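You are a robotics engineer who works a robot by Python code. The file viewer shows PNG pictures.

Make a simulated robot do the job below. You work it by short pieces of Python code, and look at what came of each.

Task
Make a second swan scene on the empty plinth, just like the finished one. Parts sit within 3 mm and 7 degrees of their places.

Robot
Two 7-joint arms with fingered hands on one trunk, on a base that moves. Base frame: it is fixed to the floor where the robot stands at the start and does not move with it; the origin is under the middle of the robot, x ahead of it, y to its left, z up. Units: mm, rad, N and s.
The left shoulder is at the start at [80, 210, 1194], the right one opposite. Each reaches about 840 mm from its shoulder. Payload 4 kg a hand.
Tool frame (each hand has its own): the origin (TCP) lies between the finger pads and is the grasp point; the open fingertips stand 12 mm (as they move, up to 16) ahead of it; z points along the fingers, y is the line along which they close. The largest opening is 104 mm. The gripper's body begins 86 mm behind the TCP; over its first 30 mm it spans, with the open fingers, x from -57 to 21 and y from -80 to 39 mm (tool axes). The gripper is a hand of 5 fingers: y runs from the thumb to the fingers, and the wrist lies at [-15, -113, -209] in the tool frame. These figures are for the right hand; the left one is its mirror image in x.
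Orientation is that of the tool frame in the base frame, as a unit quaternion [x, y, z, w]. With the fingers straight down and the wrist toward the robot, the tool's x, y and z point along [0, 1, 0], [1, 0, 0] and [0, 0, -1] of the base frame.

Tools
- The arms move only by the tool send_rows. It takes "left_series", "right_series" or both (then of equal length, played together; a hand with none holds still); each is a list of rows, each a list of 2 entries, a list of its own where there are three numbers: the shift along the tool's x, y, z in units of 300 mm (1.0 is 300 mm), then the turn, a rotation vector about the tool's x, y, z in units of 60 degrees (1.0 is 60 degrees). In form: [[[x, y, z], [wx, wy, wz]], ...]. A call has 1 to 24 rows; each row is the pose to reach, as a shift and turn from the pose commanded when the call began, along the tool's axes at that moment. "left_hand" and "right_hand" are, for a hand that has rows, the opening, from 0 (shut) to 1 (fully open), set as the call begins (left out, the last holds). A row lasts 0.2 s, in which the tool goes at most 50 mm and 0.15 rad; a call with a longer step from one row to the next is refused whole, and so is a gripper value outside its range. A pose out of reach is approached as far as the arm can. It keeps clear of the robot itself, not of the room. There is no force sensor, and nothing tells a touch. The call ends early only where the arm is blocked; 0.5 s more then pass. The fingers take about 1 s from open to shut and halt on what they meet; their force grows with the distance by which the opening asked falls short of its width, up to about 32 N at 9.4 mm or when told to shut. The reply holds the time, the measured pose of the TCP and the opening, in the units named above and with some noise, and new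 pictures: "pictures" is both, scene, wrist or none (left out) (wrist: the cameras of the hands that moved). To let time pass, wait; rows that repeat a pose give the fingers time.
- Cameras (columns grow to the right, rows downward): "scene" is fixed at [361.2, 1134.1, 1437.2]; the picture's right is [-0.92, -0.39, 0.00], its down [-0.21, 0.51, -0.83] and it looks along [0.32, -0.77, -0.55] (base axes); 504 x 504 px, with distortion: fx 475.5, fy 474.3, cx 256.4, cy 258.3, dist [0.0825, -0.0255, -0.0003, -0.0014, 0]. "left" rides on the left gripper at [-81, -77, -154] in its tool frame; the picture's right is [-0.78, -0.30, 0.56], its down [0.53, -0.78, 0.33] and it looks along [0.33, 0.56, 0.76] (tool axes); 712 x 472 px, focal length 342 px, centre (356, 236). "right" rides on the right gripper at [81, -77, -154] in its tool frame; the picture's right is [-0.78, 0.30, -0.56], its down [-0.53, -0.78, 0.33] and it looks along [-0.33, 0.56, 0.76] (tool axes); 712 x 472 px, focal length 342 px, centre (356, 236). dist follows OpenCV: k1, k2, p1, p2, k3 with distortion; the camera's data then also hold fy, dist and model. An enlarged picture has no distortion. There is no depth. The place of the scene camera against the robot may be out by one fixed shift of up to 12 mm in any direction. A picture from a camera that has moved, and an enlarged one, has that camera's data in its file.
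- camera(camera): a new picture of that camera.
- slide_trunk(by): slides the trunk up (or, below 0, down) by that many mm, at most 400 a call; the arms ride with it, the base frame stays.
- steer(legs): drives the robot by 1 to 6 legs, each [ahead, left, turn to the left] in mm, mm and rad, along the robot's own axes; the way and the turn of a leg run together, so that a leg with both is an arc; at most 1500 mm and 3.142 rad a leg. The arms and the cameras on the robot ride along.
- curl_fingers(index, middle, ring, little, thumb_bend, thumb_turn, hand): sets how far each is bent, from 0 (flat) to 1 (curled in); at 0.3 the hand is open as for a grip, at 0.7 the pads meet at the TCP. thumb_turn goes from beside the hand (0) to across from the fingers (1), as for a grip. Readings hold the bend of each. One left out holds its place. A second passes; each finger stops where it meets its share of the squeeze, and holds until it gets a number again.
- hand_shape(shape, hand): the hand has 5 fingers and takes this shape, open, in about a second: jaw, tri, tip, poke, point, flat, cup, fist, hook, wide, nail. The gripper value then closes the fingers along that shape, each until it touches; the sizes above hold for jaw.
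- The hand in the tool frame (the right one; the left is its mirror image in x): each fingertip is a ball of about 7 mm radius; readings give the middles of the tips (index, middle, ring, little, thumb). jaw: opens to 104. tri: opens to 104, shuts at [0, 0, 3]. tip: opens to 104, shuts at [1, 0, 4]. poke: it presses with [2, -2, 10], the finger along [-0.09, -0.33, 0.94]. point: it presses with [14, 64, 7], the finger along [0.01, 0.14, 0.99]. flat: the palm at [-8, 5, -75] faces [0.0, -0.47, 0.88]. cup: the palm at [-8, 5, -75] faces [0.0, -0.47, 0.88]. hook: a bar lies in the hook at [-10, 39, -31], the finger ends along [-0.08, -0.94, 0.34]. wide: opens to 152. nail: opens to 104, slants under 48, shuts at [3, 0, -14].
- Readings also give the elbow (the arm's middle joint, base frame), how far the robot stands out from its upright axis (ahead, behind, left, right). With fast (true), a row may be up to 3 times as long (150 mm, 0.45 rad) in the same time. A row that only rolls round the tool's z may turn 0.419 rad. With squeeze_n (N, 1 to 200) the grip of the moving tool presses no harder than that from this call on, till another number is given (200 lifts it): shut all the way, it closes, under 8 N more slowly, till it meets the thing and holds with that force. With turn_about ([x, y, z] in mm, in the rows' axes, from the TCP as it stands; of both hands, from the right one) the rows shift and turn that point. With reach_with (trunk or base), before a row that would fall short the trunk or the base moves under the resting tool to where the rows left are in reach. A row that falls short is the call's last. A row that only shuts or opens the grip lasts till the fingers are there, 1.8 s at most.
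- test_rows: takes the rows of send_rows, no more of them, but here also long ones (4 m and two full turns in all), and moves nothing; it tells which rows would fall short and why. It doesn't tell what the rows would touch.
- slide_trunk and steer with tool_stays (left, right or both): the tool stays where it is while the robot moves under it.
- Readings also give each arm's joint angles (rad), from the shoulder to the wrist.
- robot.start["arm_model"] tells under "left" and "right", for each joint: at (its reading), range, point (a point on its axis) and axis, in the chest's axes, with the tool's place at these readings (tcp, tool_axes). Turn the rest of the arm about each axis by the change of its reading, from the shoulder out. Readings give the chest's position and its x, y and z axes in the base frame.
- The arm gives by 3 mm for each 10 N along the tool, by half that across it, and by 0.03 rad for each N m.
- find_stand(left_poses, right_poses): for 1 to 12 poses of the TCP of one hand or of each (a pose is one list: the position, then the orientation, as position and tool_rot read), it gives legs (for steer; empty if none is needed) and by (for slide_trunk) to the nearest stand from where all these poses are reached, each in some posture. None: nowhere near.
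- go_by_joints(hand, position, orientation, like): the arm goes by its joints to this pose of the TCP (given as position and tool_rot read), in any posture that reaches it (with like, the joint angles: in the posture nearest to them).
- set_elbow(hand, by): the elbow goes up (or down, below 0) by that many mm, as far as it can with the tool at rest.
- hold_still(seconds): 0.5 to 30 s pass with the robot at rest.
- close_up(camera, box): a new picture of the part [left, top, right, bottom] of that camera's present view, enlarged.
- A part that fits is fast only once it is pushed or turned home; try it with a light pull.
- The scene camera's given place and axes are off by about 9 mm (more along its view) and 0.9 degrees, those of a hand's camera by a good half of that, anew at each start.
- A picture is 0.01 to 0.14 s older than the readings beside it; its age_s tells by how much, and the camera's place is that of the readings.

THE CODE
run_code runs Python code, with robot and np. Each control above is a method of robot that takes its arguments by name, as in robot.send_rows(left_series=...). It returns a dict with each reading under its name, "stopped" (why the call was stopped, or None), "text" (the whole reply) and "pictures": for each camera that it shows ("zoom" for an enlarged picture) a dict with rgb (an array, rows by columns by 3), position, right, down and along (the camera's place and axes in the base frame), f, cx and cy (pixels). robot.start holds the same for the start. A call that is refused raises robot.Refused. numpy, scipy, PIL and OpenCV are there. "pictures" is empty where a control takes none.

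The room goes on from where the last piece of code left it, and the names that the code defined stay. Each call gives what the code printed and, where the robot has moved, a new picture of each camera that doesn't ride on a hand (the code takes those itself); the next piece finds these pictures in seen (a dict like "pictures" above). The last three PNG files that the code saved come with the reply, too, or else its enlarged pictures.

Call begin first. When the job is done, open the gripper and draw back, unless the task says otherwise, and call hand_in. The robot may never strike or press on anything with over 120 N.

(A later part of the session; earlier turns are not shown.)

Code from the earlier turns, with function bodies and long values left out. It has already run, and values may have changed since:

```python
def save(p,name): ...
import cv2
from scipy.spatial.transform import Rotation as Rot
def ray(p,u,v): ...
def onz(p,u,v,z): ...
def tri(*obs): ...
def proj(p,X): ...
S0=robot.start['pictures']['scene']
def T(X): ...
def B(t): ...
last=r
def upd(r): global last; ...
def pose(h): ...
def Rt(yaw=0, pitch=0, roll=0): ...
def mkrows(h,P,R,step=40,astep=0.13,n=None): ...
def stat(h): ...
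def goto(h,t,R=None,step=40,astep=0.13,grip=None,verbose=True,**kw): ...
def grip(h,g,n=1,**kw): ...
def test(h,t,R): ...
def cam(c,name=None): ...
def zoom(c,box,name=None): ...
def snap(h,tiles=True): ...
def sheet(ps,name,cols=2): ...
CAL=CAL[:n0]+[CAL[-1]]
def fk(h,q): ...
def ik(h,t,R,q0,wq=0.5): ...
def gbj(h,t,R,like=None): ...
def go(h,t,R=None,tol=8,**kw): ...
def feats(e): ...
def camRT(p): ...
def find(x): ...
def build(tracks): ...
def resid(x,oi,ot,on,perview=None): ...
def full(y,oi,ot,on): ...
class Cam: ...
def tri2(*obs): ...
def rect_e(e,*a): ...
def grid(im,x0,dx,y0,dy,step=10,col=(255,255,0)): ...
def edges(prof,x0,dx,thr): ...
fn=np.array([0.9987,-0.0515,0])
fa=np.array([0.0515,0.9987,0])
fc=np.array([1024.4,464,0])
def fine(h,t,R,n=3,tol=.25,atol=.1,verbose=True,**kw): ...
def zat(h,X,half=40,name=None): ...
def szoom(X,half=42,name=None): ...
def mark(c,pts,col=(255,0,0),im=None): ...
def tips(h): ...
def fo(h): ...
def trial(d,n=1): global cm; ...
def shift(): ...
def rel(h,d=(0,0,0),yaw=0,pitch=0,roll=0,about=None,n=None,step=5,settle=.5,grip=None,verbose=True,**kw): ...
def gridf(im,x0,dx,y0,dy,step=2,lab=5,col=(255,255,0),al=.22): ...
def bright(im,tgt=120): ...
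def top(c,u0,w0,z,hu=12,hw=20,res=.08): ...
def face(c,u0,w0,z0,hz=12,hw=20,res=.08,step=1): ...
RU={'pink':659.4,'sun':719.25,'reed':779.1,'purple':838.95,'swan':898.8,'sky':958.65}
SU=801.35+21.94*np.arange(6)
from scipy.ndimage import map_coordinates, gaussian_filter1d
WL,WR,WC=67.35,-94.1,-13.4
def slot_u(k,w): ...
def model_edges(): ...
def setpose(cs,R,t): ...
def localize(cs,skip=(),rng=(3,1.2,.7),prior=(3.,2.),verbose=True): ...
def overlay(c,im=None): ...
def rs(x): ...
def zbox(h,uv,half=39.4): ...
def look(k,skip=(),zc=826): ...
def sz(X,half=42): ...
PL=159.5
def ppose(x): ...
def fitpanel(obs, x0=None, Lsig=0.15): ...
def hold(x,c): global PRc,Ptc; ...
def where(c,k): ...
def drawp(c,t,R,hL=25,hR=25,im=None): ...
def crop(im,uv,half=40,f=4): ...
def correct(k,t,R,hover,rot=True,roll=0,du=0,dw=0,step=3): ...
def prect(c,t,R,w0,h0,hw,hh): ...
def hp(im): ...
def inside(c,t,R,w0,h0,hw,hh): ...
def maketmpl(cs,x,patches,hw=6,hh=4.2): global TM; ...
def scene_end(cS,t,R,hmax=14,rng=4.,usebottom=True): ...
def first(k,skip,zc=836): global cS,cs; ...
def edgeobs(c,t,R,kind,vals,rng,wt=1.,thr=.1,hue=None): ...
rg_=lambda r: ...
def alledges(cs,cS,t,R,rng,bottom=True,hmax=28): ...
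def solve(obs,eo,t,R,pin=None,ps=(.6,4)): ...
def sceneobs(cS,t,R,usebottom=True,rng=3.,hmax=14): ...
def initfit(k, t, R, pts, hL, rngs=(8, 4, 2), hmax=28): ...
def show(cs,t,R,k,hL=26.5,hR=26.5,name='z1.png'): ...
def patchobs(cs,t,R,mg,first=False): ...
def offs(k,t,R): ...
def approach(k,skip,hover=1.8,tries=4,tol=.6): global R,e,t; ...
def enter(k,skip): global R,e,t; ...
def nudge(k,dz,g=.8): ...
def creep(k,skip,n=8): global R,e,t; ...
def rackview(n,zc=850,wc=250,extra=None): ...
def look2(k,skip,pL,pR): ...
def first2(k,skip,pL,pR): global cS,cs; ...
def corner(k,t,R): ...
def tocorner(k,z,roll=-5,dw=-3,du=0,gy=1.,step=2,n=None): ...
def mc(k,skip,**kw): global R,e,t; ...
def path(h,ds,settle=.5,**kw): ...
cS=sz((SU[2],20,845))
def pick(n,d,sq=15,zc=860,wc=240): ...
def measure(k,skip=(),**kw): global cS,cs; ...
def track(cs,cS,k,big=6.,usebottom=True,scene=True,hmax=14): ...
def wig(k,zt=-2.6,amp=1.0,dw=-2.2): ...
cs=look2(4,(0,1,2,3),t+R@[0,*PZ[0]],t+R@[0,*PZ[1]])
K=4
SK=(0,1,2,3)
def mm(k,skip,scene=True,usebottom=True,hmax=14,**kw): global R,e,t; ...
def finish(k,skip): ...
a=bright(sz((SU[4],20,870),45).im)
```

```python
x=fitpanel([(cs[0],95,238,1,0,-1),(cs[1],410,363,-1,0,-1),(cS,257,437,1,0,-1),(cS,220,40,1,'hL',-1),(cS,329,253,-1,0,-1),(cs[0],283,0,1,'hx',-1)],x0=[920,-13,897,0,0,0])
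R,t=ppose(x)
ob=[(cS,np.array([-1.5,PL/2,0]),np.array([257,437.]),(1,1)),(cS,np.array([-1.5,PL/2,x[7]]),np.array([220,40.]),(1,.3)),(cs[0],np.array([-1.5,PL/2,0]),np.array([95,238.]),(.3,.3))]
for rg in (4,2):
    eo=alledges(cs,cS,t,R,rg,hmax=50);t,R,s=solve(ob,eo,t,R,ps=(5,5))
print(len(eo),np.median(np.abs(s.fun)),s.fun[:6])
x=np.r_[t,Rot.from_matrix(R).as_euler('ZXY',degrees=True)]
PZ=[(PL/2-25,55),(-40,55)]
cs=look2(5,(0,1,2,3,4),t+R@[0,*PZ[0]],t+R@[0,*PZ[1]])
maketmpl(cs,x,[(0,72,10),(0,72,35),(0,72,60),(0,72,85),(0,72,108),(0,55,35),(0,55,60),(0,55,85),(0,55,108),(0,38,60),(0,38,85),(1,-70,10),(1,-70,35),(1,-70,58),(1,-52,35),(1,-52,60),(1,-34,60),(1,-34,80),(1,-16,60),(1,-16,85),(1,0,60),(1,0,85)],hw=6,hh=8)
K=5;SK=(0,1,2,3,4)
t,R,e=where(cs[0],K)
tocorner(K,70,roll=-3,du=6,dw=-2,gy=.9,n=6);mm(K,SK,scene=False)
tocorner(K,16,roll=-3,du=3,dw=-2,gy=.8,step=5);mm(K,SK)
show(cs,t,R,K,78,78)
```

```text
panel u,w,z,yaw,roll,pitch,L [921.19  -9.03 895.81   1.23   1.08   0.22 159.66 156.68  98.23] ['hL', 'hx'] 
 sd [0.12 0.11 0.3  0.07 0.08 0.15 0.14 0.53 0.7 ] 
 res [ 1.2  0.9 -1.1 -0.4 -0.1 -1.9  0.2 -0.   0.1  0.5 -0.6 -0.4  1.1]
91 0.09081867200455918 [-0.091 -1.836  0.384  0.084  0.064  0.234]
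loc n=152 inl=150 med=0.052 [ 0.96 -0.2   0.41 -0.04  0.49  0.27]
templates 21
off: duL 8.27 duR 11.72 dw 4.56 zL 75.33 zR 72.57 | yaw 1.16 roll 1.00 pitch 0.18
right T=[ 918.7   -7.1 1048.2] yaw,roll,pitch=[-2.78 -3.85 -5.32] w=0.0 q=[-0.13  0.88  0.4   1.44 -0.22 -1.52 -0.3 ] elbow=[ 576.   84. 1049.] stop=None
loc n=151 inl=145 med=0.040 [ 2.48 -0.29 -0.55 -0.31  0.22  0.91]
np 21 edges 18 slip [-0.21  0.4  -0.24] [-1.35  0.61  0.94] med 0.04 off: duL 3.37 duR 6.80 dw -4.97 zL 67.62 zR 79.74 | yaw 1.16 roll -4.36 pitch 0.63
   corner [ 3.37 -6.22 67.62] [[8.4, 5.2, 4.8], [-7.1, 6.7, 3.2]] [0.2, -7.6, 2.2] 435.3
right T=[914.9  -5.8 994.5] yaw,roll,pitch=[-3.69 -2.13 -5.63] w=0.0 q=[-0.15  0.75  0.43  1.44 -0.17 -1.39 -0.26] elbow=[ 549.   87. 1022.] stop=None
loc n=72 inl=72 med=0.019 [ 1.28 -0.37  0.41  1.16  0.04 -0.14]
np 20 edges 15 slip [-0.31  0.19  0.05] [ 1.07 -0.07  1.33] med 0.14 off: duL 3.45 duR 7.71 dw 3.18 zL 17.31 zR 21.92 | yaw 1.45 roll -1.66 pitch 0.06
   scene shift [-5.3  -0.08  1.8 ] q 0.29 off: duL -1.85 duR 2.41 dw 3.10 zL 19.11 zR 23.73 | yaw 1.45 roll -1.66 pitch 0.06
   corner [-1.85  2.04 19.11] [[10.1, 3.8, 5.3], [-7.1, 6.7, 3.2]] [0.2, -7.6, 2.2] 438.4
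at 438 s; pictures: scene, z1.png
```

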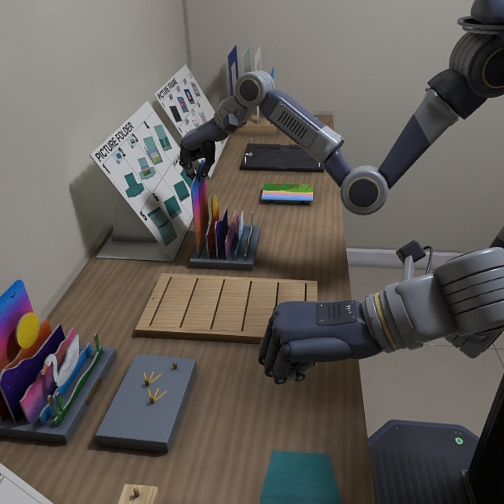

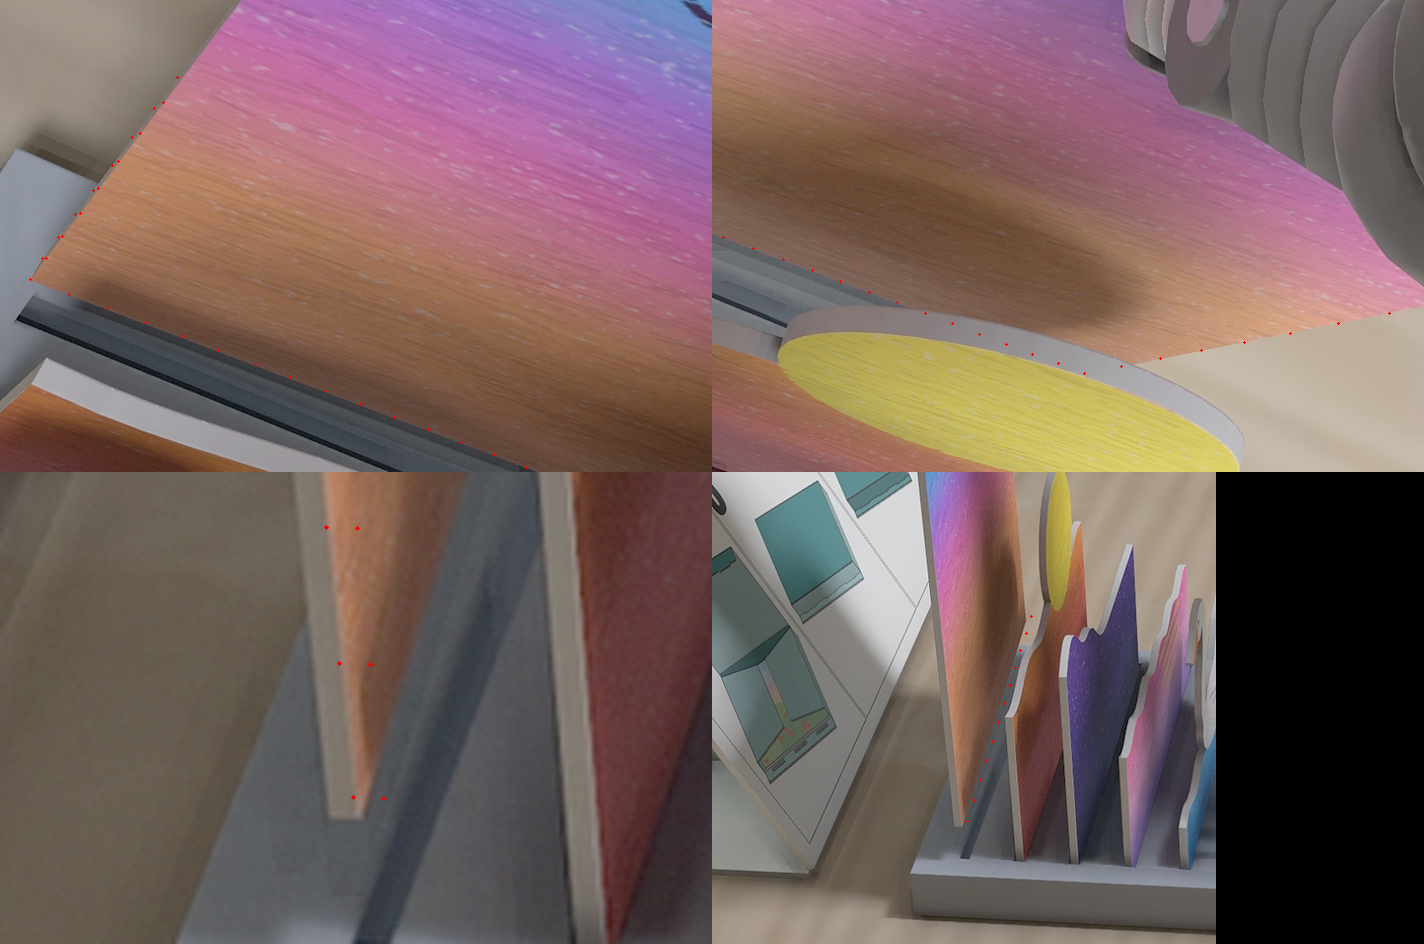

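```python
def scene_end(cS,t,R,hmax=14,rng=4.,usebottom=True):
    r=.1;n0=rng+4;hm_=max(0,822-t[2])+9 if not usebottom else 9.
    hm_=min(hm_,hmax+10)
    im=cS.rect(t+R@[n0,PL/2,hm_],R@[-r,0,0],R@[0,0,-r],int(2*n0/r)+1,int((hm_+6)/r)).astype(np.float32)
    a=np.clip(np.log(im[...,0]+10)-np.log(im[...,2]+10),-.08,.16)+.5*np.log(im.mean(2)+10)*0
    Lm=np.log(im.mean(2)+10)
    p=a[:55].mean(0);g=gaussian_filter1d(p,4,order=1);j0=g[12:int((2*rng+4)/r)].argmax()+12
    gl=gaussian_filter1d(Lm[:55].mean(0),2,order=1);j=j0-6+gl[j0-6:j0+7].argmax()
    jc=j+15;n=n0-jc*r
    q=(a+.5*Lm)[:,int(jc-9):int(jc+6)].mean(1);g2=gaussian_filter1d(q,3,order=1);lo=int((hm_-4)/r);jj=lo+g2[lo:-8].argmin()
    return n,hm_-2.7,hm_-jj*r,g[j0]*30
mm(K,SK);show(cs,t,R,K,78,78)
```

```text
loc n=73 inl=73 med=0.024 [ 1.28 -0.33  0.42  1.15  0.05 -0.16]
np 20 edges 15 slip [ 0.03 -0.02 -0.04] [ 0.01  0.01 -0.  ] med 0.14 off: duL 3.46 duR 7.71 dw 3.17 zL 17.26 zR 21.87 | yaw 1.44 roll -1.65 pitch 0.07
   scene shift [-2.7  -0.09 -0.8 ] q 0.58 off: duL 0.76 duR 5.01 dw 3.08 zL 16.46 zR 21.07 | yaw 1.44 roll -1.65 pitch 0.07
   corner [ 0.76  2.02 16.46] [[10.1, 3.8, 5.3], [-7.1, 6.7, 3.2]] [0.2, -7.6, 2.2] 438.4
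at 438 s; pictures: z1.png
```

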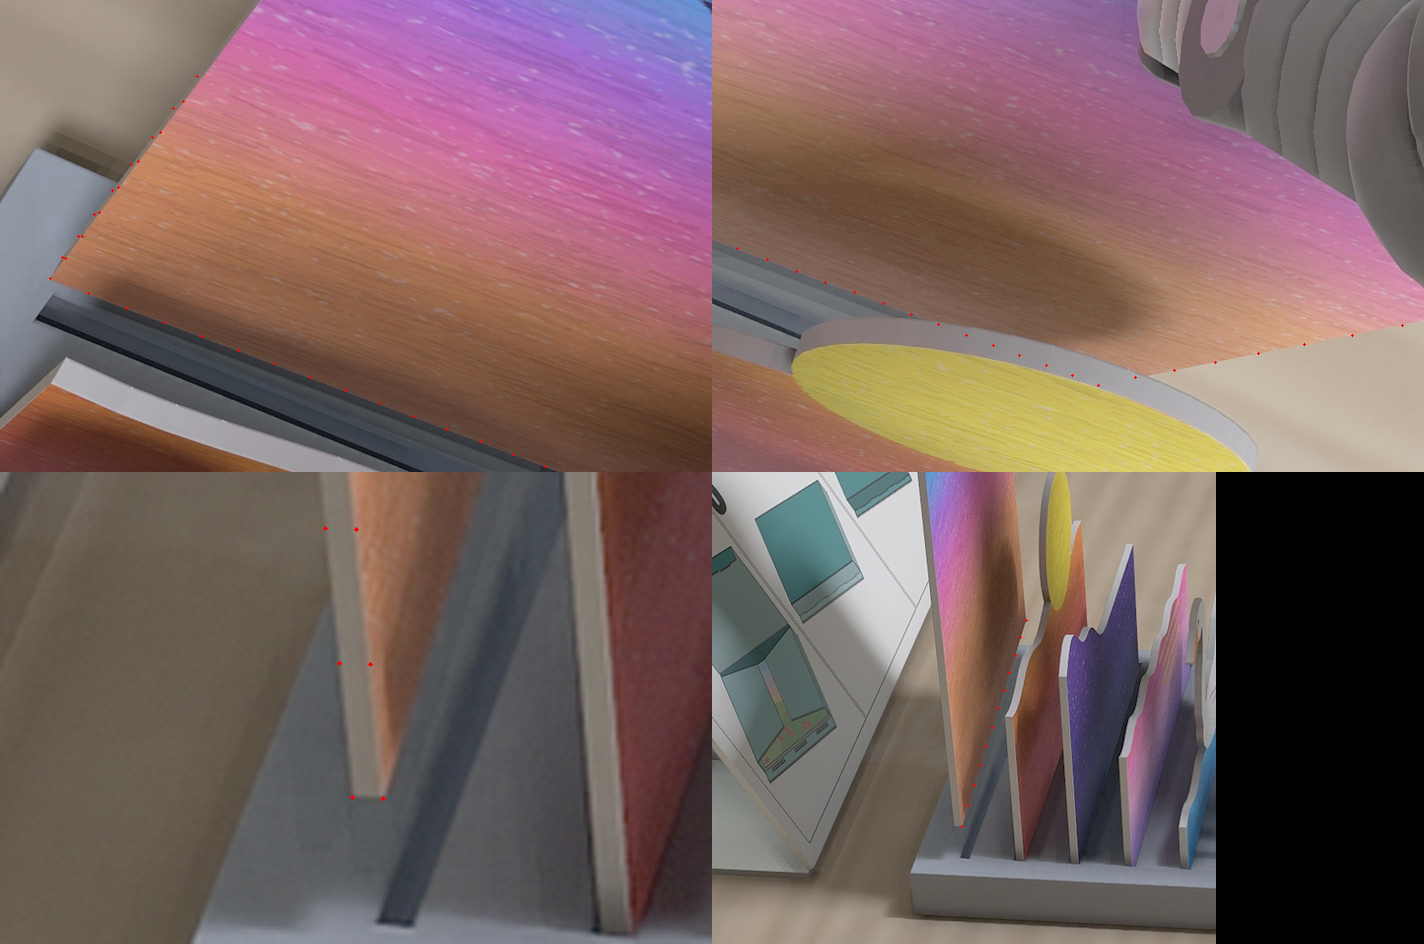

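```python
tocorner(K,8,roll=-3,du=0,dw=-2.2,gy=.8,step=3);mm(K,SK)
tocorner(K,4,roll=-3,du=0,dw=-2.2,gy=.8,step=3);mm(K,SK)
show(cs,t,R,K,78,78)
```

```text
right T=[911.9  -6.8 988.1] yaw,roll,pitch=[-5.05 -3.24 -6.02] w=0.0 q=[-0.16  0.72  0.42  1.46 -0.2  -1.36 -0.24] elbow=[ 542.   86. 1015.] stop=None
loc n=79 inl=79 med=0.018 [ 0.86  0.06  0.98  2.04 -0.13  0.77]
np 18 edges 9 slip [-0.04 -0.54  0.16] [-0.   -0.32 -1.69] med 0.05 off: duL 5.93 duR 1.77 dw -1.06 zL 9.16 zR 17.17 | yaw -1.58 roll -2.88 pitch -0.62
   scene shift [-2.89  0.05 -0.63] q 0.57 off: duL 3.04 duR -1.13 dw -1.01 zL 8.53 zR 16.54 | yaw -1.58 roll -2.88 pitch -0.62
   corner [ 3.04 -2.14  8.53] [[8.1, 4.5, 4.9], [-7.8, 5.8, 3.1]] [0.4, -7.1, 2.4] 440.0
right T=[914.2  -7.3 981.9] yaw,roll,pitch=[-3.68 -3.9  -5.42] w=0.0 q=[-0.15  0.72  0.42  1.44 -0.18 -1.36 -0.26] elbow=[ 544.   88. 1016.] stop=None
loc n=64 inl=64 med=0.041 [ 0.22  1.36 -0.54 -0.14  0.05 -0.07]
np 18 edges 9 slip [-0.01  0.5  -0.06] [ 0.5  -0.26  0.55] med 0.03 off: duL 1.04 duR 2.38 dw -0.58 zL 4.68 zR 12.78 | yaw 0.40 roll -2.91 pitch -0.20
   scene shift [ 0.   -0.02 -0.3 ] q 0.59 off: duL 1.04 duR 2.38 dw -0.60 zL 4.38 zR 12.48 | yaw 0.40 roll -2.91 pitch -0.20
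   corner [ 1.04 -1.7   4.38] [[9.5, 5.5, 4.5], [-7.8, 5.8, 3.1]] [1.0, -7.1, 2.8] 441.3
at 441 s; pictures: scene, z1.png
```

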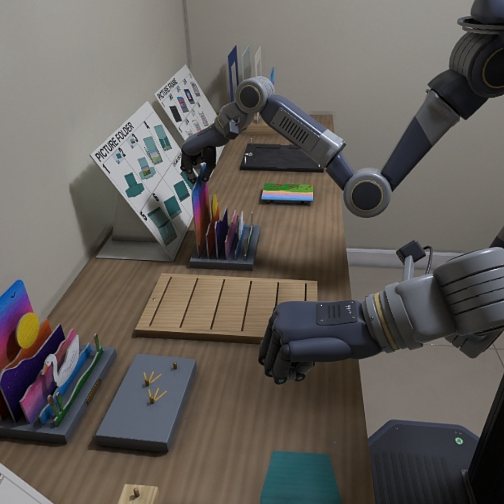

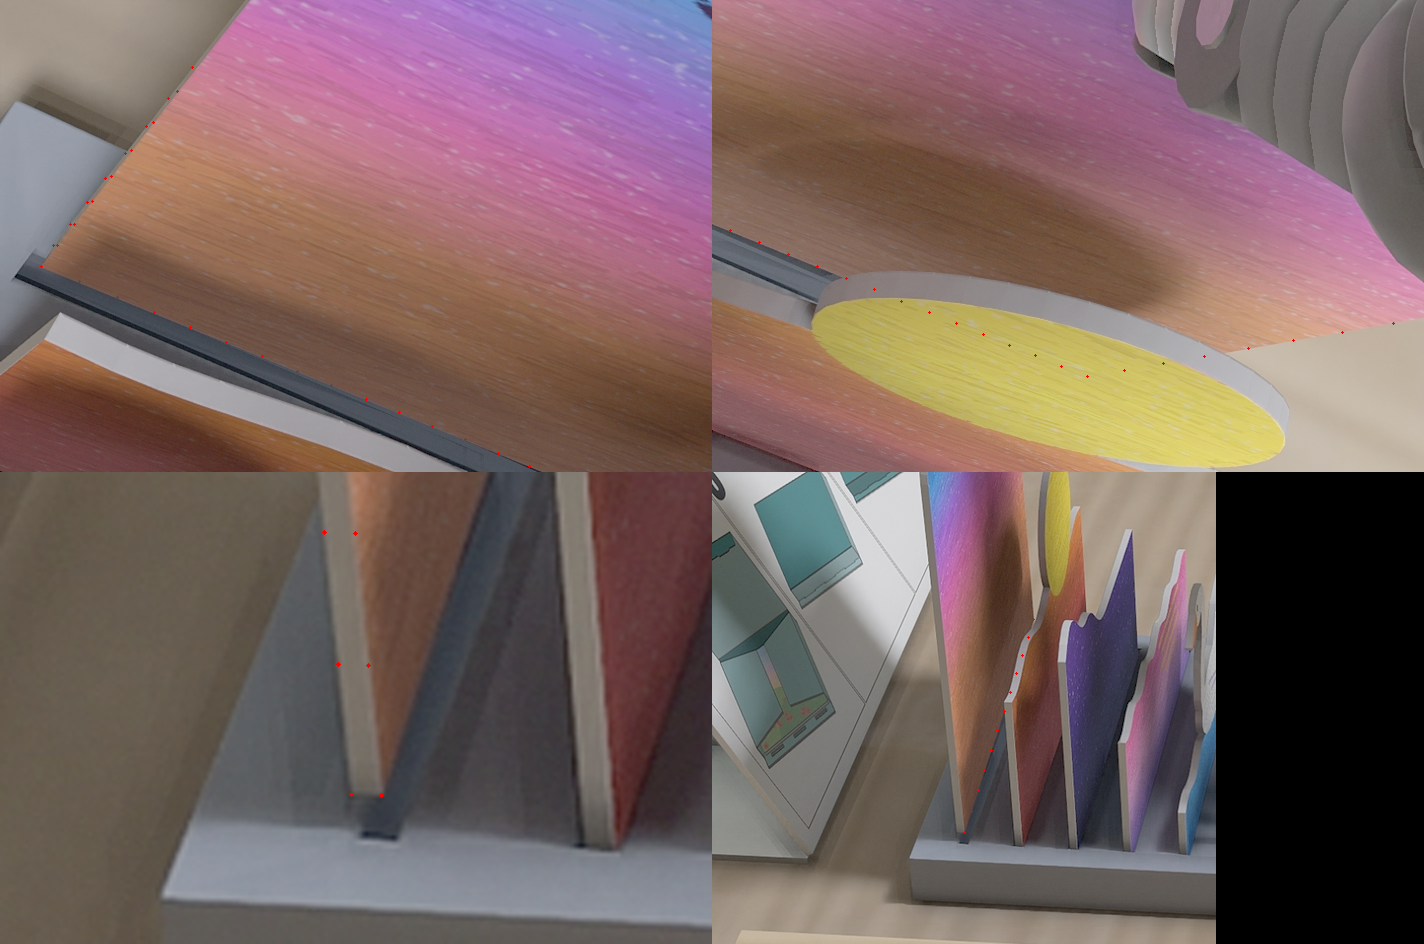

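```python
wig(K,dw=-2.0,amp=1.3);mm(K,SK,usebottom=False,hmax=18)
show(cs,t,R,K,78,78,name='z2.png')
print(finish(K,SK))
show(cs,t,R,K,78,78)
```

```text
right T=[911.7  -7.6 978.1] yaw,roll,pitch=[-3.68 -3.9  -5.42] w=0.0 q=[-0.16  0.7   0.42  1.44 -0.18 -1.35 -0.26] elbow=[ 539.   84. 1013.] stop=None
loc n=52 inl=52 med=0.027 [ 1.12 -0.22 -1.62 -0.5   0.89  0.59]
np 15 edges 9 slip [ 0.02 -0.19  0.15] [ 0.09 -0.09 -0.72] med 0.09 off: duL 0.62 duR -0.09 dw -0.76 zL -1.77 zR 5.86 | yaw -0.34 roll -2.74 pitch -0.20
   scene shift [0. 0. 0.] q 0.47 off: duL 0.62 duR -0.09 dw -0.76 zL -1.77 zR 5.86 | yaw -0.34 roll -2.74 pitch -0.20
   corner [ 0.62 -1.85 -1.77] [[8.4, 4.9, 4.2], [-7.8, 5.8, 3.1]] [-0.2, -7.3, 2.8] 443.6
right T=[913.2  -7.2 972.8] yaw,roll,pitch=[-3.68 -3.9  -5.42] w=0.0 q=[-0.15  0.7   0.42  1.44 -0.18 -1.34 -0.26] elbow=[ 538.   84. 1012.] stop=None
loc n=53 inl=53 med=0.031 [ 0.74  0.82 -1.15 -0.19 -0.49  0.33]
np 15 edges 8 slip [ 0.24 -0.16  0.05] [-0.13  0.7  -0.19] med 0.11 off: duL 0.57 duR -0.54 dw -1.18 zL -5.27 zR 2.77 | yaw -0.48 roll -2.89 pitch 0.46
   scene shift [ 0.1 -0.  -0. ] q 0.39 off: duL 0.67 duR -0.44 dw -1.18 zL -5.27 zR 2.77 | yaw -0.48 roll -2.89 pitch 0.46
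   corner [ 0.67 -2.29 -5.27] [[8.4, 4.7, 4.9], [-7.8, 5.8, 3.1]] [-0.2, -7.3, 2.8] 445.1
right T=[912.9  -5.4 974.2] yaw,roll,pitch=[-3.68 -3.9  -5.42] w=0.0 q=[-0.18  0.7   0.44  1.44 -0.19 -1.33 -0.27] elbow=[ 537.   88. 1014.] stop=None
loc n=51 inl=51 med=0.036 [ 1.73 -0.64 -1.24  0.19  0.95 -0.5 ]
np 15 edges 8 slip [ 0.02 -0.02 -0.04] [-0.38 -0.02 -0.01] med 0.09 off: duL 0.56 duR -0.62 dw 0.06 zL -5.79 zR 3.38 | yaw -0.50 roll -3.30 pitch 0.43
   scene shift [ 0.2 -0.  -0. ] q 0.33 off: duL 0.76 duR -0.42 dw 0.06 zL -5.80 zR 3.38 | yaw -0.50 roll -3.30 pitch 0.43
   corner [ 0.76 -1.07 -5.8 ] [[8.4, 4.7, 4.9], [-7.8, 5.8, 3.1]] [-0.2, -7.3, 2.8] 446.3
right T=[911.3 -14.5 967.2] yaw,roll,pitch=[-3.62 -0.86 -5.2 ] w=0.0 q=[-0.15  0.7   0.47  1.42 -0.13 -1.33 -0.3 ] elbow=[ 535.   85. 1017.] stop=None
loc n=52 inl=52 med=0.021 [ 0.93 -0.05  0.29  0.26  0.04 -0.11]
np 14 edges 7 slip [ 0.07 -0.16  0.06] [ 0.06 -0.22  0.09] med 0.08 off: duL 0.45 duR -0.37 dw -0.39 zL -7.04 zR -6.39 | yaw -0.37 roll -0.24 pitch 0.13
   scene shift [ 0.1 -0.  -0. ] q 0.52 off: duL 0.55 duR -0.27 dw -0.39 zL -7.04 zR -6.39 | yaw -0.37 roll -0.24 pitch 0.13
   corner [ 0.55 -1.39 -7.04] [[8.4, 4.7, 4.9], [-7.8, 5.8, 3.1]] [-0.2, -7.3, 2.8] 448.7
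True
at 449 s; pictures: scene, z2.png, z1.png
```

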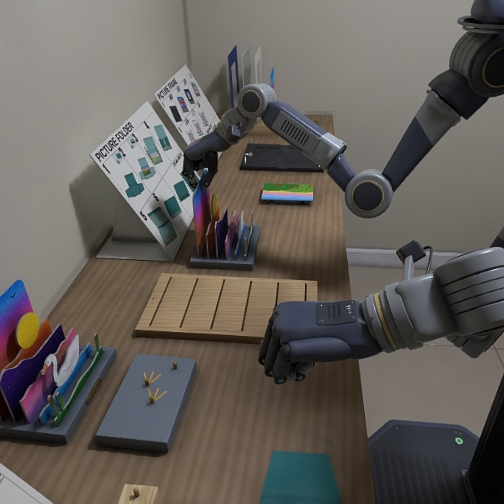

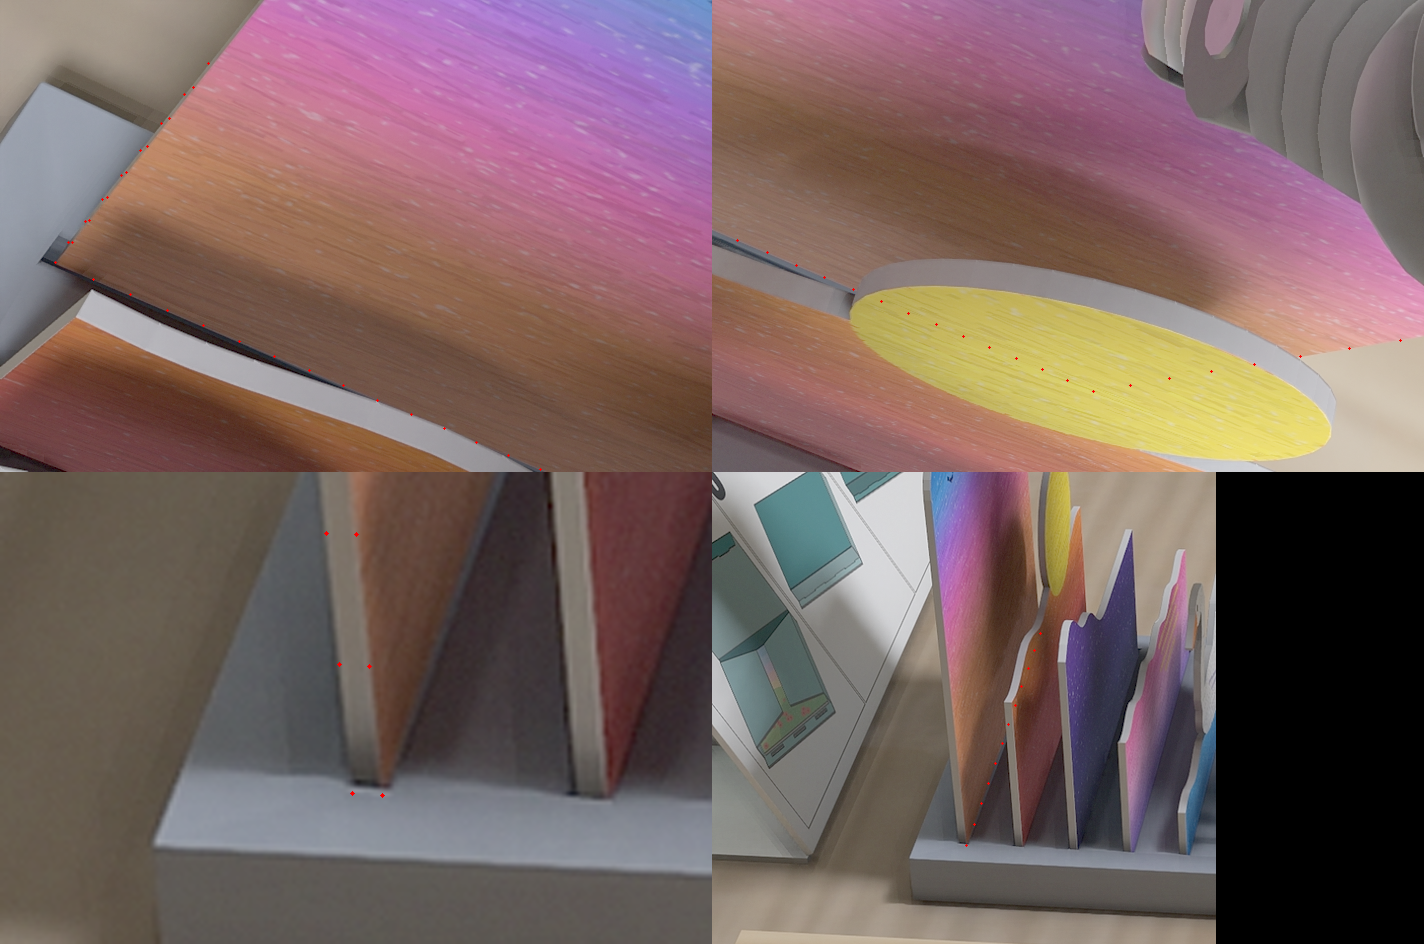

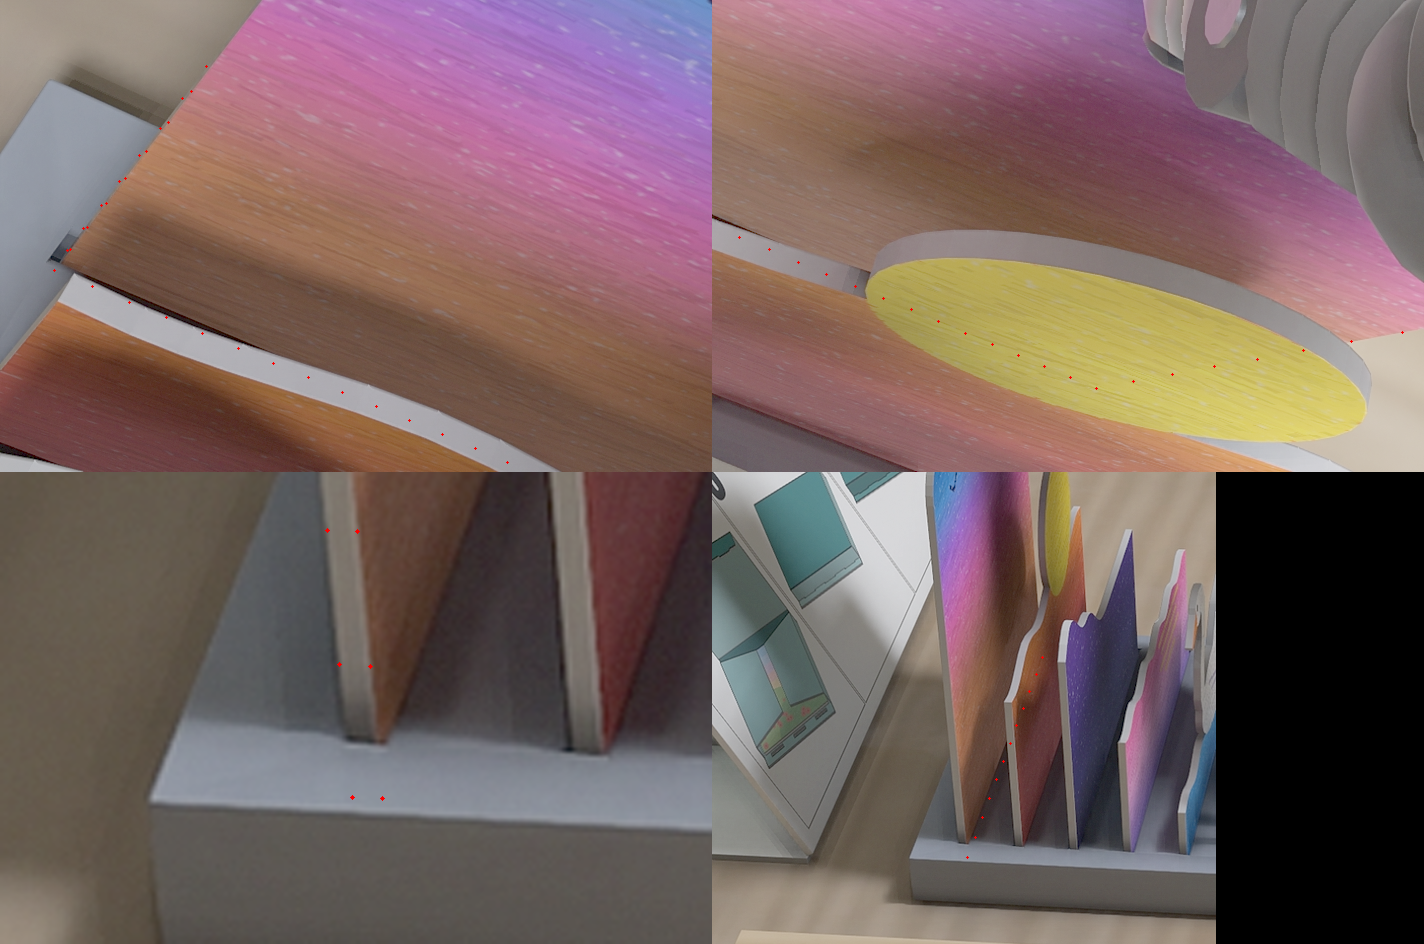

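```python
rel('right',(0,0.3,-5.8),step=1.3);mm(K,SK,usebottom=False,hmax=28)
grip('right',0.2,n=4);upd(robot.hold_still(seconds=.5))
rel('right',(0,0,60),step=5)
go('right',(780,-60,1030),Rt(pitch=-10),step=25)
go('right',(700,-110,930),Rt(pitch=-45),step=20)
upd(robot.hold_still(seconds=1))
p=cam('right','right.png');c=Cam(p,'right');print(c.t)
pts=c.proj(np.array([(u,w,z) for u in (782,930) for w in (80,-106) for z in (800,822)]+[(911,67,980),(911,-94,980)]));lo=np.clip(pts.min(0)-6,0,None);hi=np.minimum(pts.max(0)+6,[712,472])
V=Cam(zoom('right',[*lo,*hi]),'right');localize([V],skip=range(6));save({'rgb':overlay(V)},'z1.png')
cS=sz((860,0,880),48);save({'rgb':cv2.resize(bright(cS.im),None,fx=2,fy=2,interpolation=cv2.INTER_CUBIC)},'z2.png')
```

```text
right T=[911.8 -12.5 961.9] yaw,roll,pitch=[-3.63 -0.96 -5.44] w=0.0 q=[-0.15  0.69  0.48  1.42 -0.13 -1.32 -0.29] elbow=[ 537.   82. 1010.] stop=None
loc n=50 inl=50 med=0.027 [ 0.85 -0.03 -0.37  0.   -0.09  1.48]
np 14 edges 5 slip [-0.02  0.04  0.07] [ 0.07 -0.19 -0.01] med 0.07 off: duL 0.47 duR -0.40 dw 0.53 zL -12.01 zR -11.54 | yaw -0.39 roll -0.17 pitch -0.11
   scene shift [ 0.2 -0.   0. ] q 0.51 off: duL 0.67 duR -0.20 dw 0.53 zL -12.01 zR -11.54 | yaw -0.39 roll -0.17 pitch -0.11
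   corner [  0.67  -0.47 -12.01] [[8.4, 4.7, 4.9], [-7.8, 5.8, 3.1]] [-0.2, -7.3, 2.8] 450.5
right T=[ 913.3  -13.2 1024.3] yaw,roll,pitch=[-3.63 -0.96 -5.44] w=20.6 q=[-0.13  0.81  0.44  1.46 -0.17 -1.47 -0.29] elbow=[ 565.   84. 1038.] stop=None
right T=[ 778.8  -59.3 1026.7] yaw,roll,pitch=[ 0.26  0.4  -9.83] w=20.6 q=[-0.06  0.52  0.61  1.98  0.13 -1.71 -0.52] elbow=[498.  71. 986.] stop=None
right T=[ 700.5 -110.5  931.8] yaw,roll,pitch=[ -0.24   0.14 -44.72] w=20.6 q=[ 0.   -0.39  0.72  1.87  1.6  -0.68 -1.39] elbow=[233.  56. 982.] stop=None
[534.21  -27.893 991.221]
loc n=54 inl=53 med=0.020 [ 1.01 -0.27  0.73  0.06 -0.9   0.86]
at 461 s; pictures: scene, right.png, z1.png, z2.png
```

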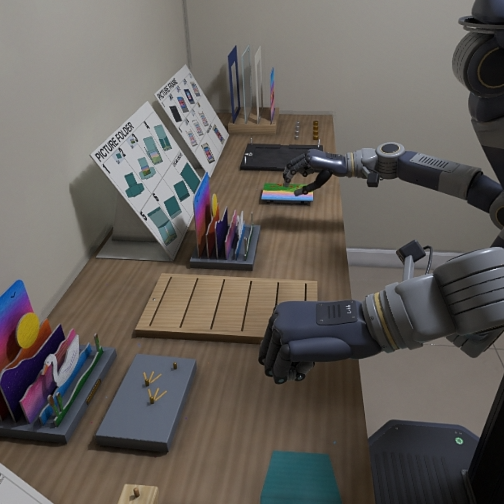

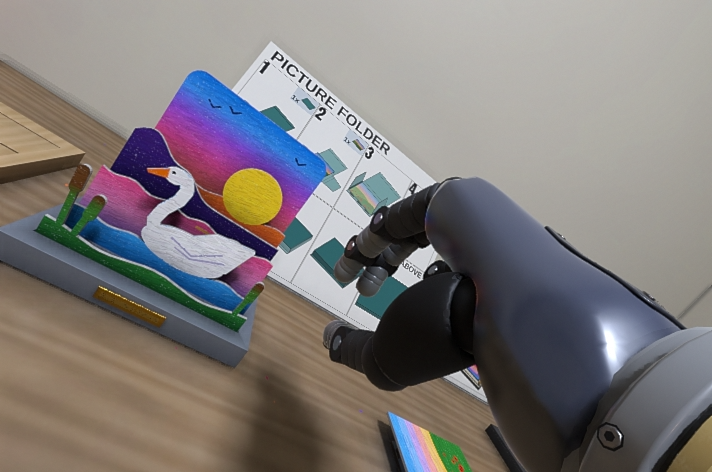

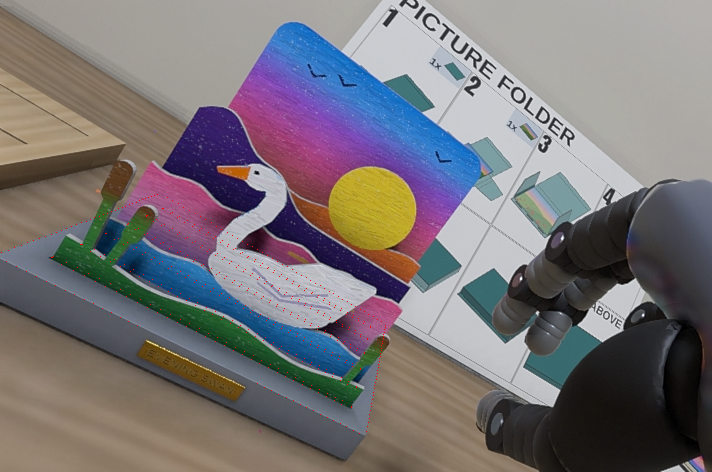

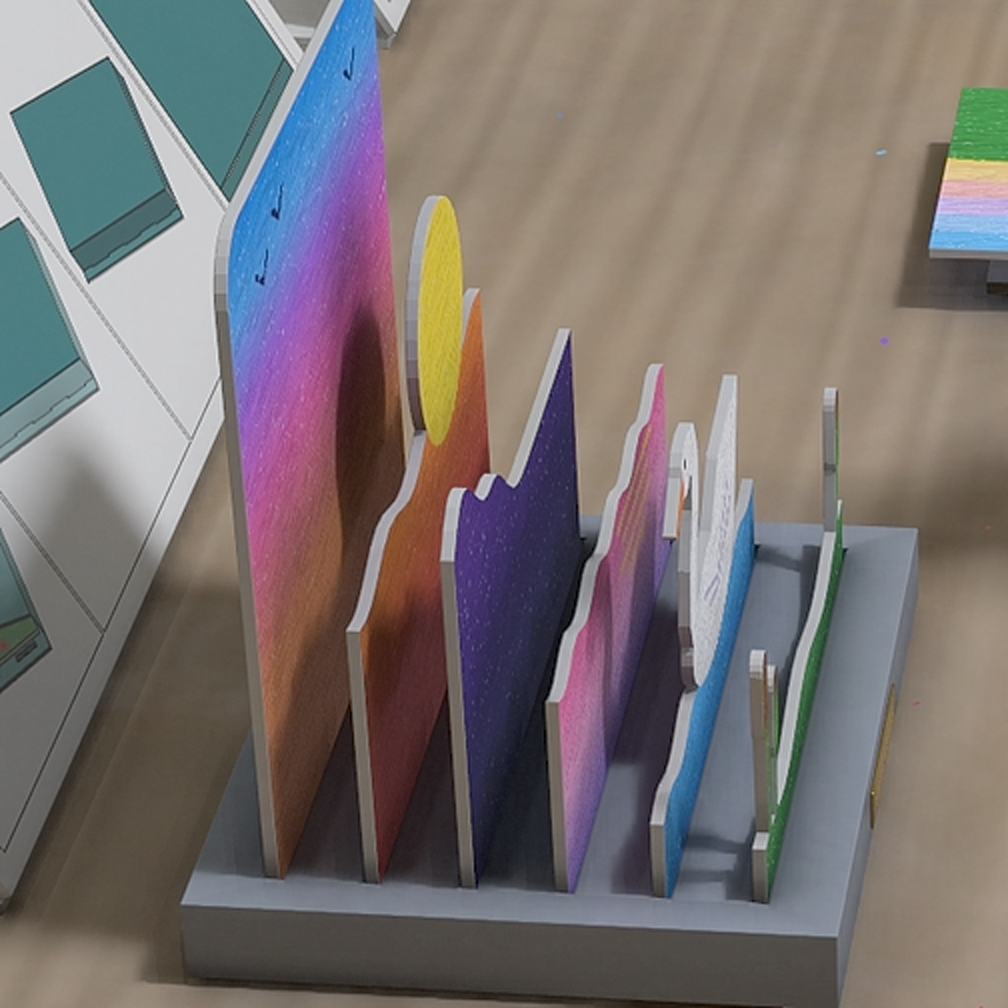

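```python
im=cS.rect((935,66.3,985),(-.18,0,0),(0,0,-.18),860,950);im=gridf(bright(im),935,-.18,985,-.18,2,5,al=.12)
for k in range(6):
    for d in (-1.5,1.5):
        xq=int(round((935-(slot_u(k,66)+d))/.18))
        for yq in range(0,905,14): cv2.circle(im,(xq,yq),1,(255,0,0),-1)
save({'rgb':im},'z2.png')
ims=[]
for k in range(6):
    a=V.rect((SU[k]-1.5,WC+96,992),(0,-.35,0),(0,0,-.35),560,520)
    b=rect_e(CAL[12],fc+fn*21.94*k+fa*96+np.array([0,0,992]),-.35*fa,(0,0,-.35),560,520)
    ims.append((grid(bright(a),96,-.35,992,-.35),grid(bright(b),96,-.35,992,-.35)))
sheet([ims[0][0],ims[1][0],ims[2][0],ims[0][1],ims[1][1],ims[2][1]],'z1.png',3)
sheet([ims[3][0],ims[4][0],ims[5][0],ims[3][1],ims[4][1],ims[5][1]],'z3.png',3)
```

```text
at 461 s; pictures: z2.png, z1.png, z3.png
```

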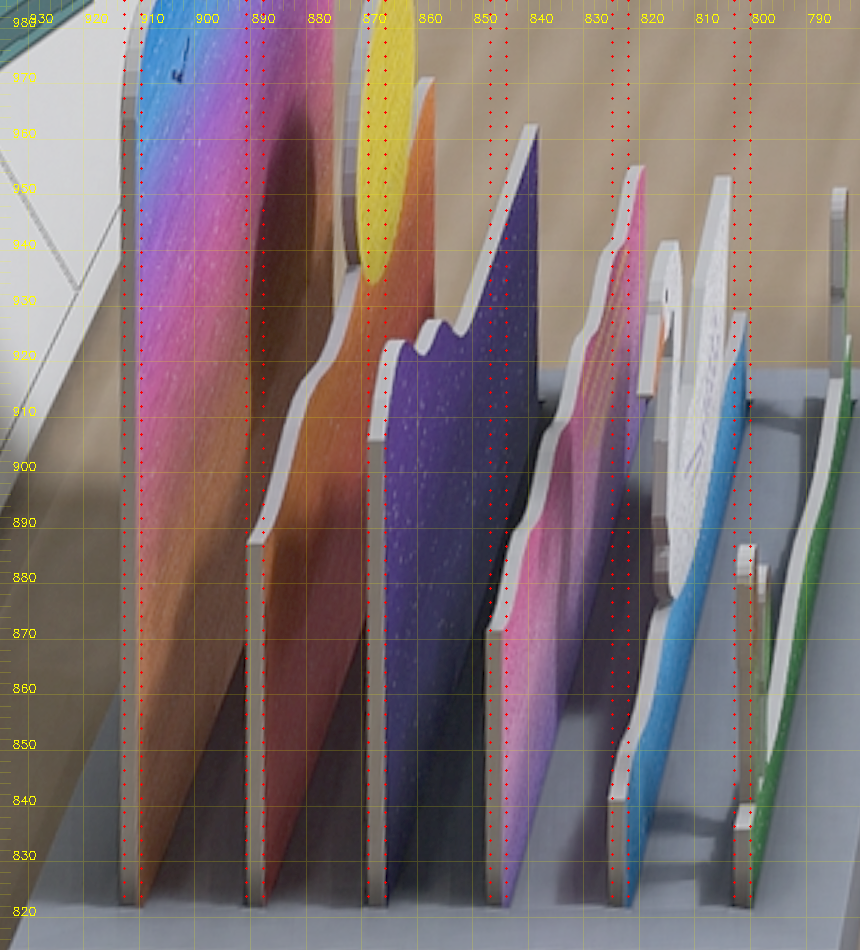

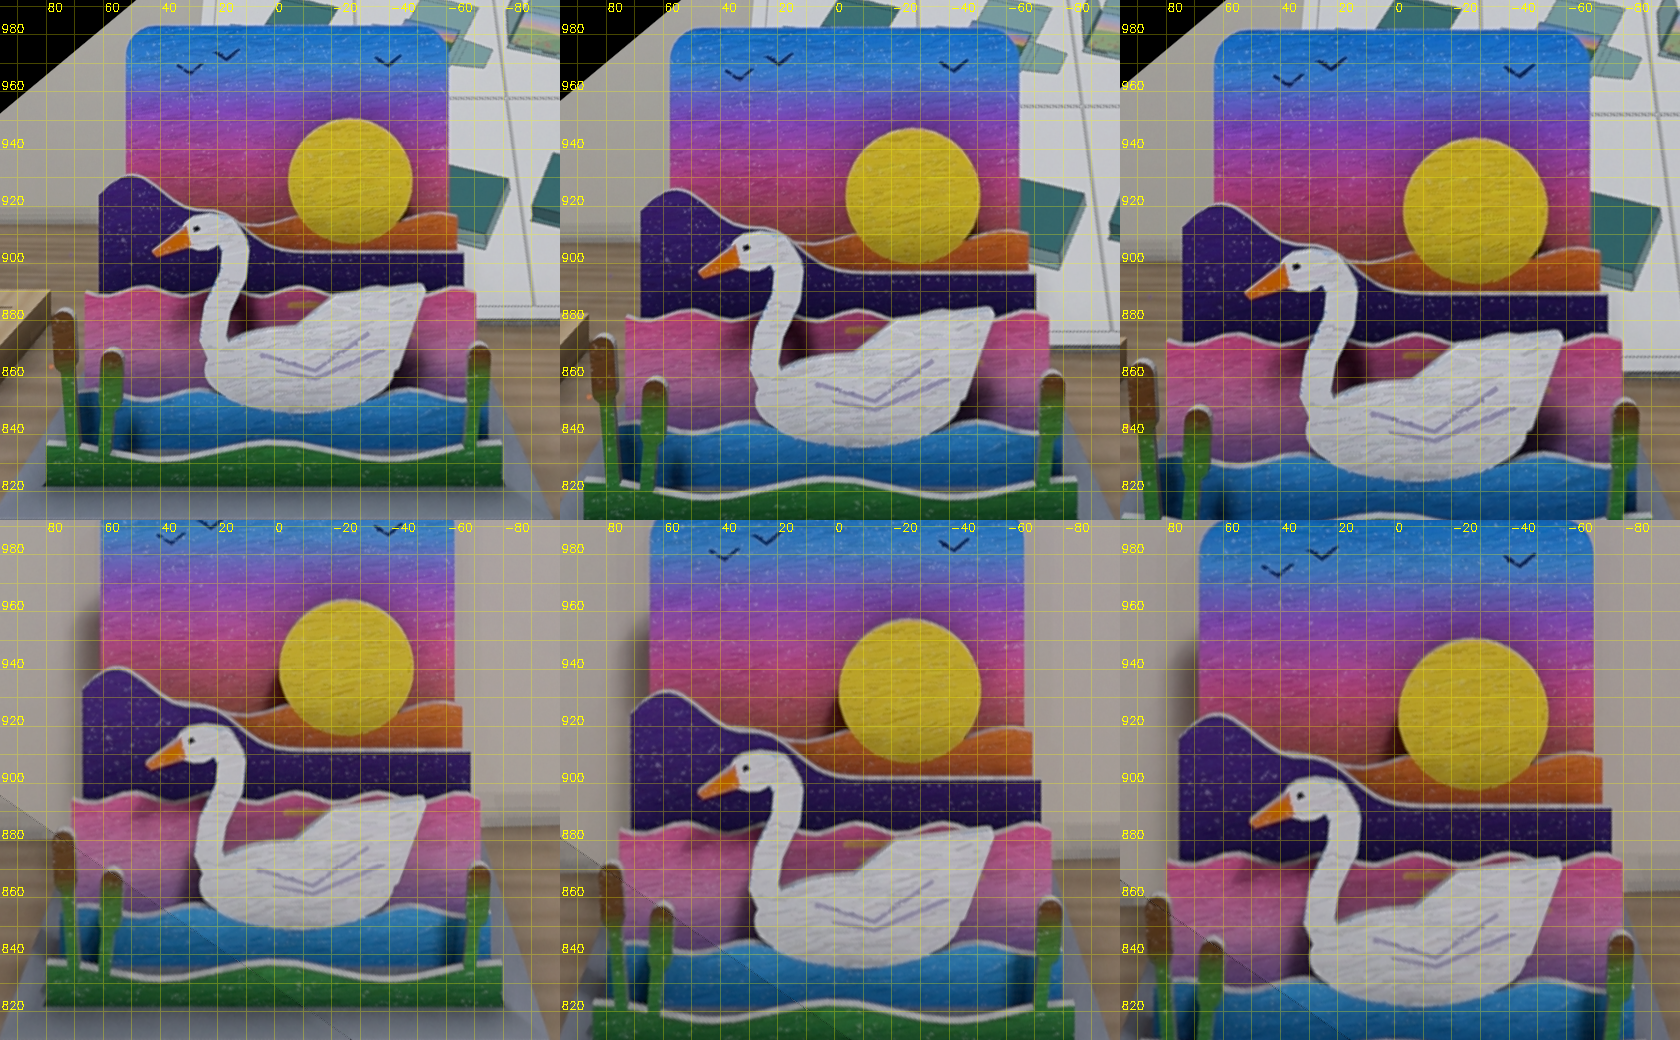

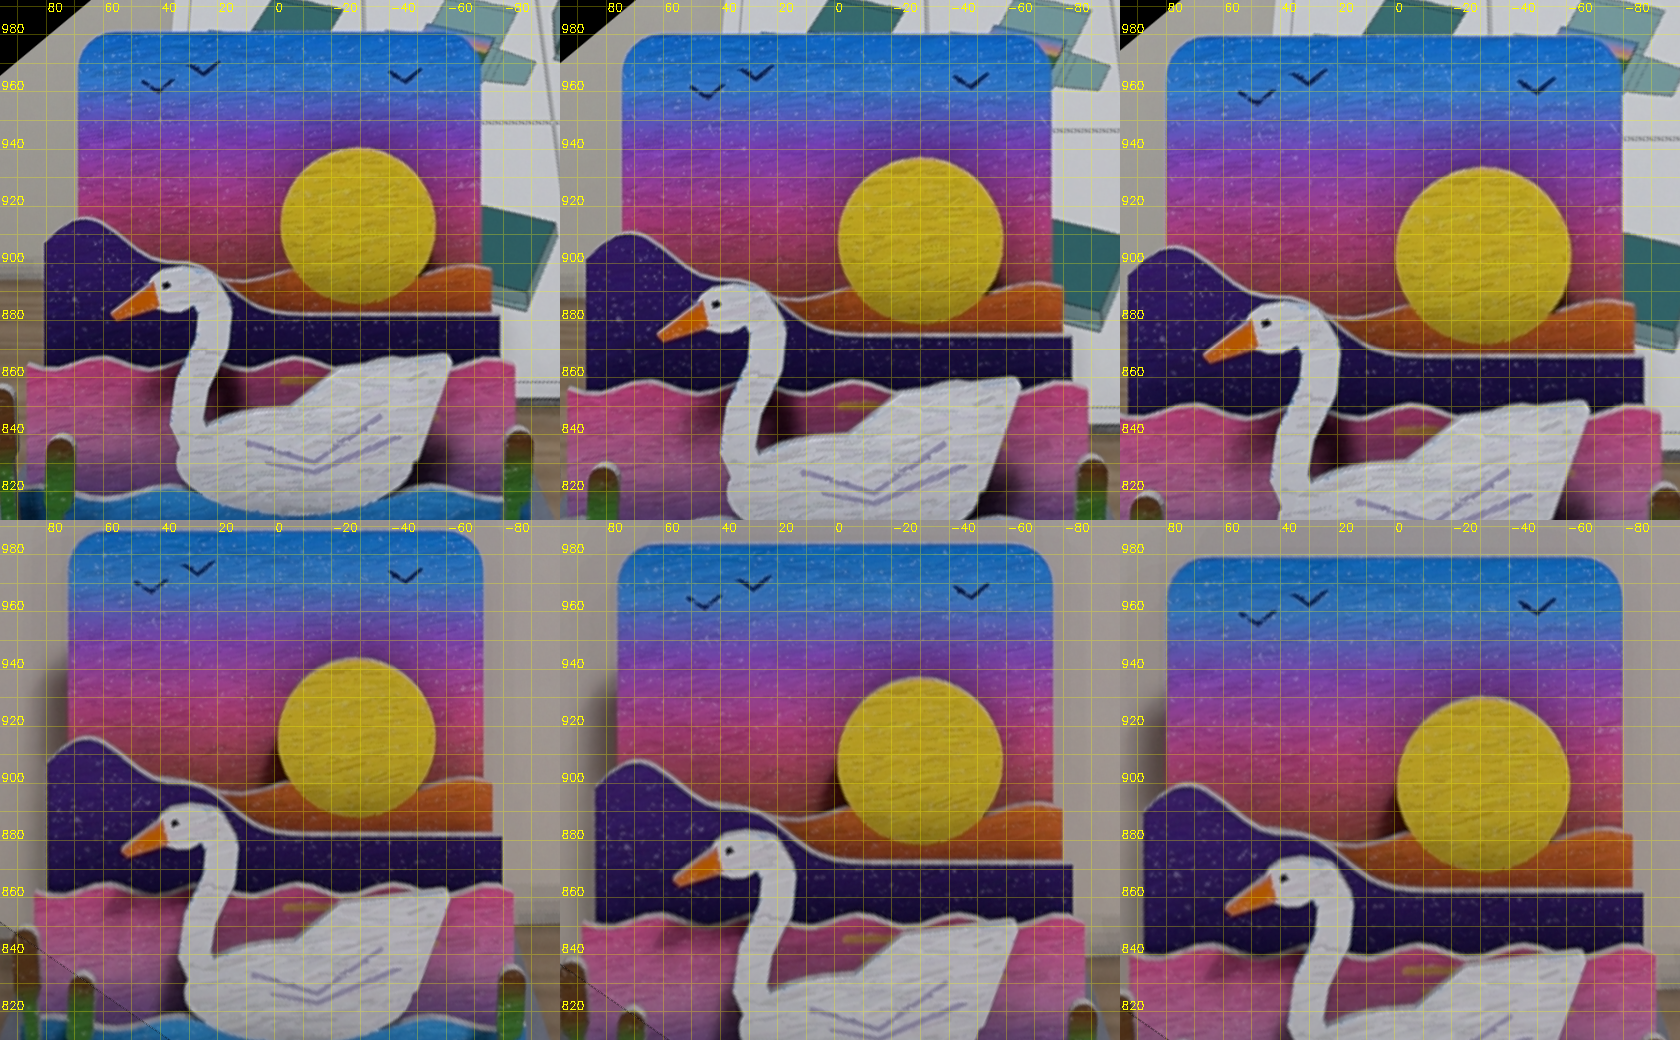

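```python
go('right',(690,-130,1030),Rt(pitch=-30),step=20)
upd(robot.hand_shape(shape='jaw',hand='right'));grip('right',1.0,n=3)
go('left',(660,620,1060),Rt(pitch=-25),step=20)
upd(robot.hand_shape(shape='jaw',hand='left'));grip('left',1.0,n=3)
upd(robot.hold_still(seconds=3))
p=cam('scene')
sheet([S0['rgb'],p['rgb']],'z1.png')
save({'rgb':bright(sz((860,0,880),48).im)},'z2.png')
```

```text
right T=[ 689.5 -128.6 1030.7] yaw,roll,pitch=[  0.2   -0.23 -29.97] w=20.6 q=[-0.1   0.19  1.19  2.15  0.82 -1.55 -0.85] elbow=[405.  71. 956.] stop=None
left T=[ 658.7  620.1 1059.4] yaw,roll,pitch=[ -0.11  -0.12 -25.25] w=0.1 q=[-0.13  0.42  1.28  2.31  0.63 -1.9  -0.85] elbow=[472. 436. 980.] stop=None
at 472 s; pictures: scene, z1.png, z2.png
```

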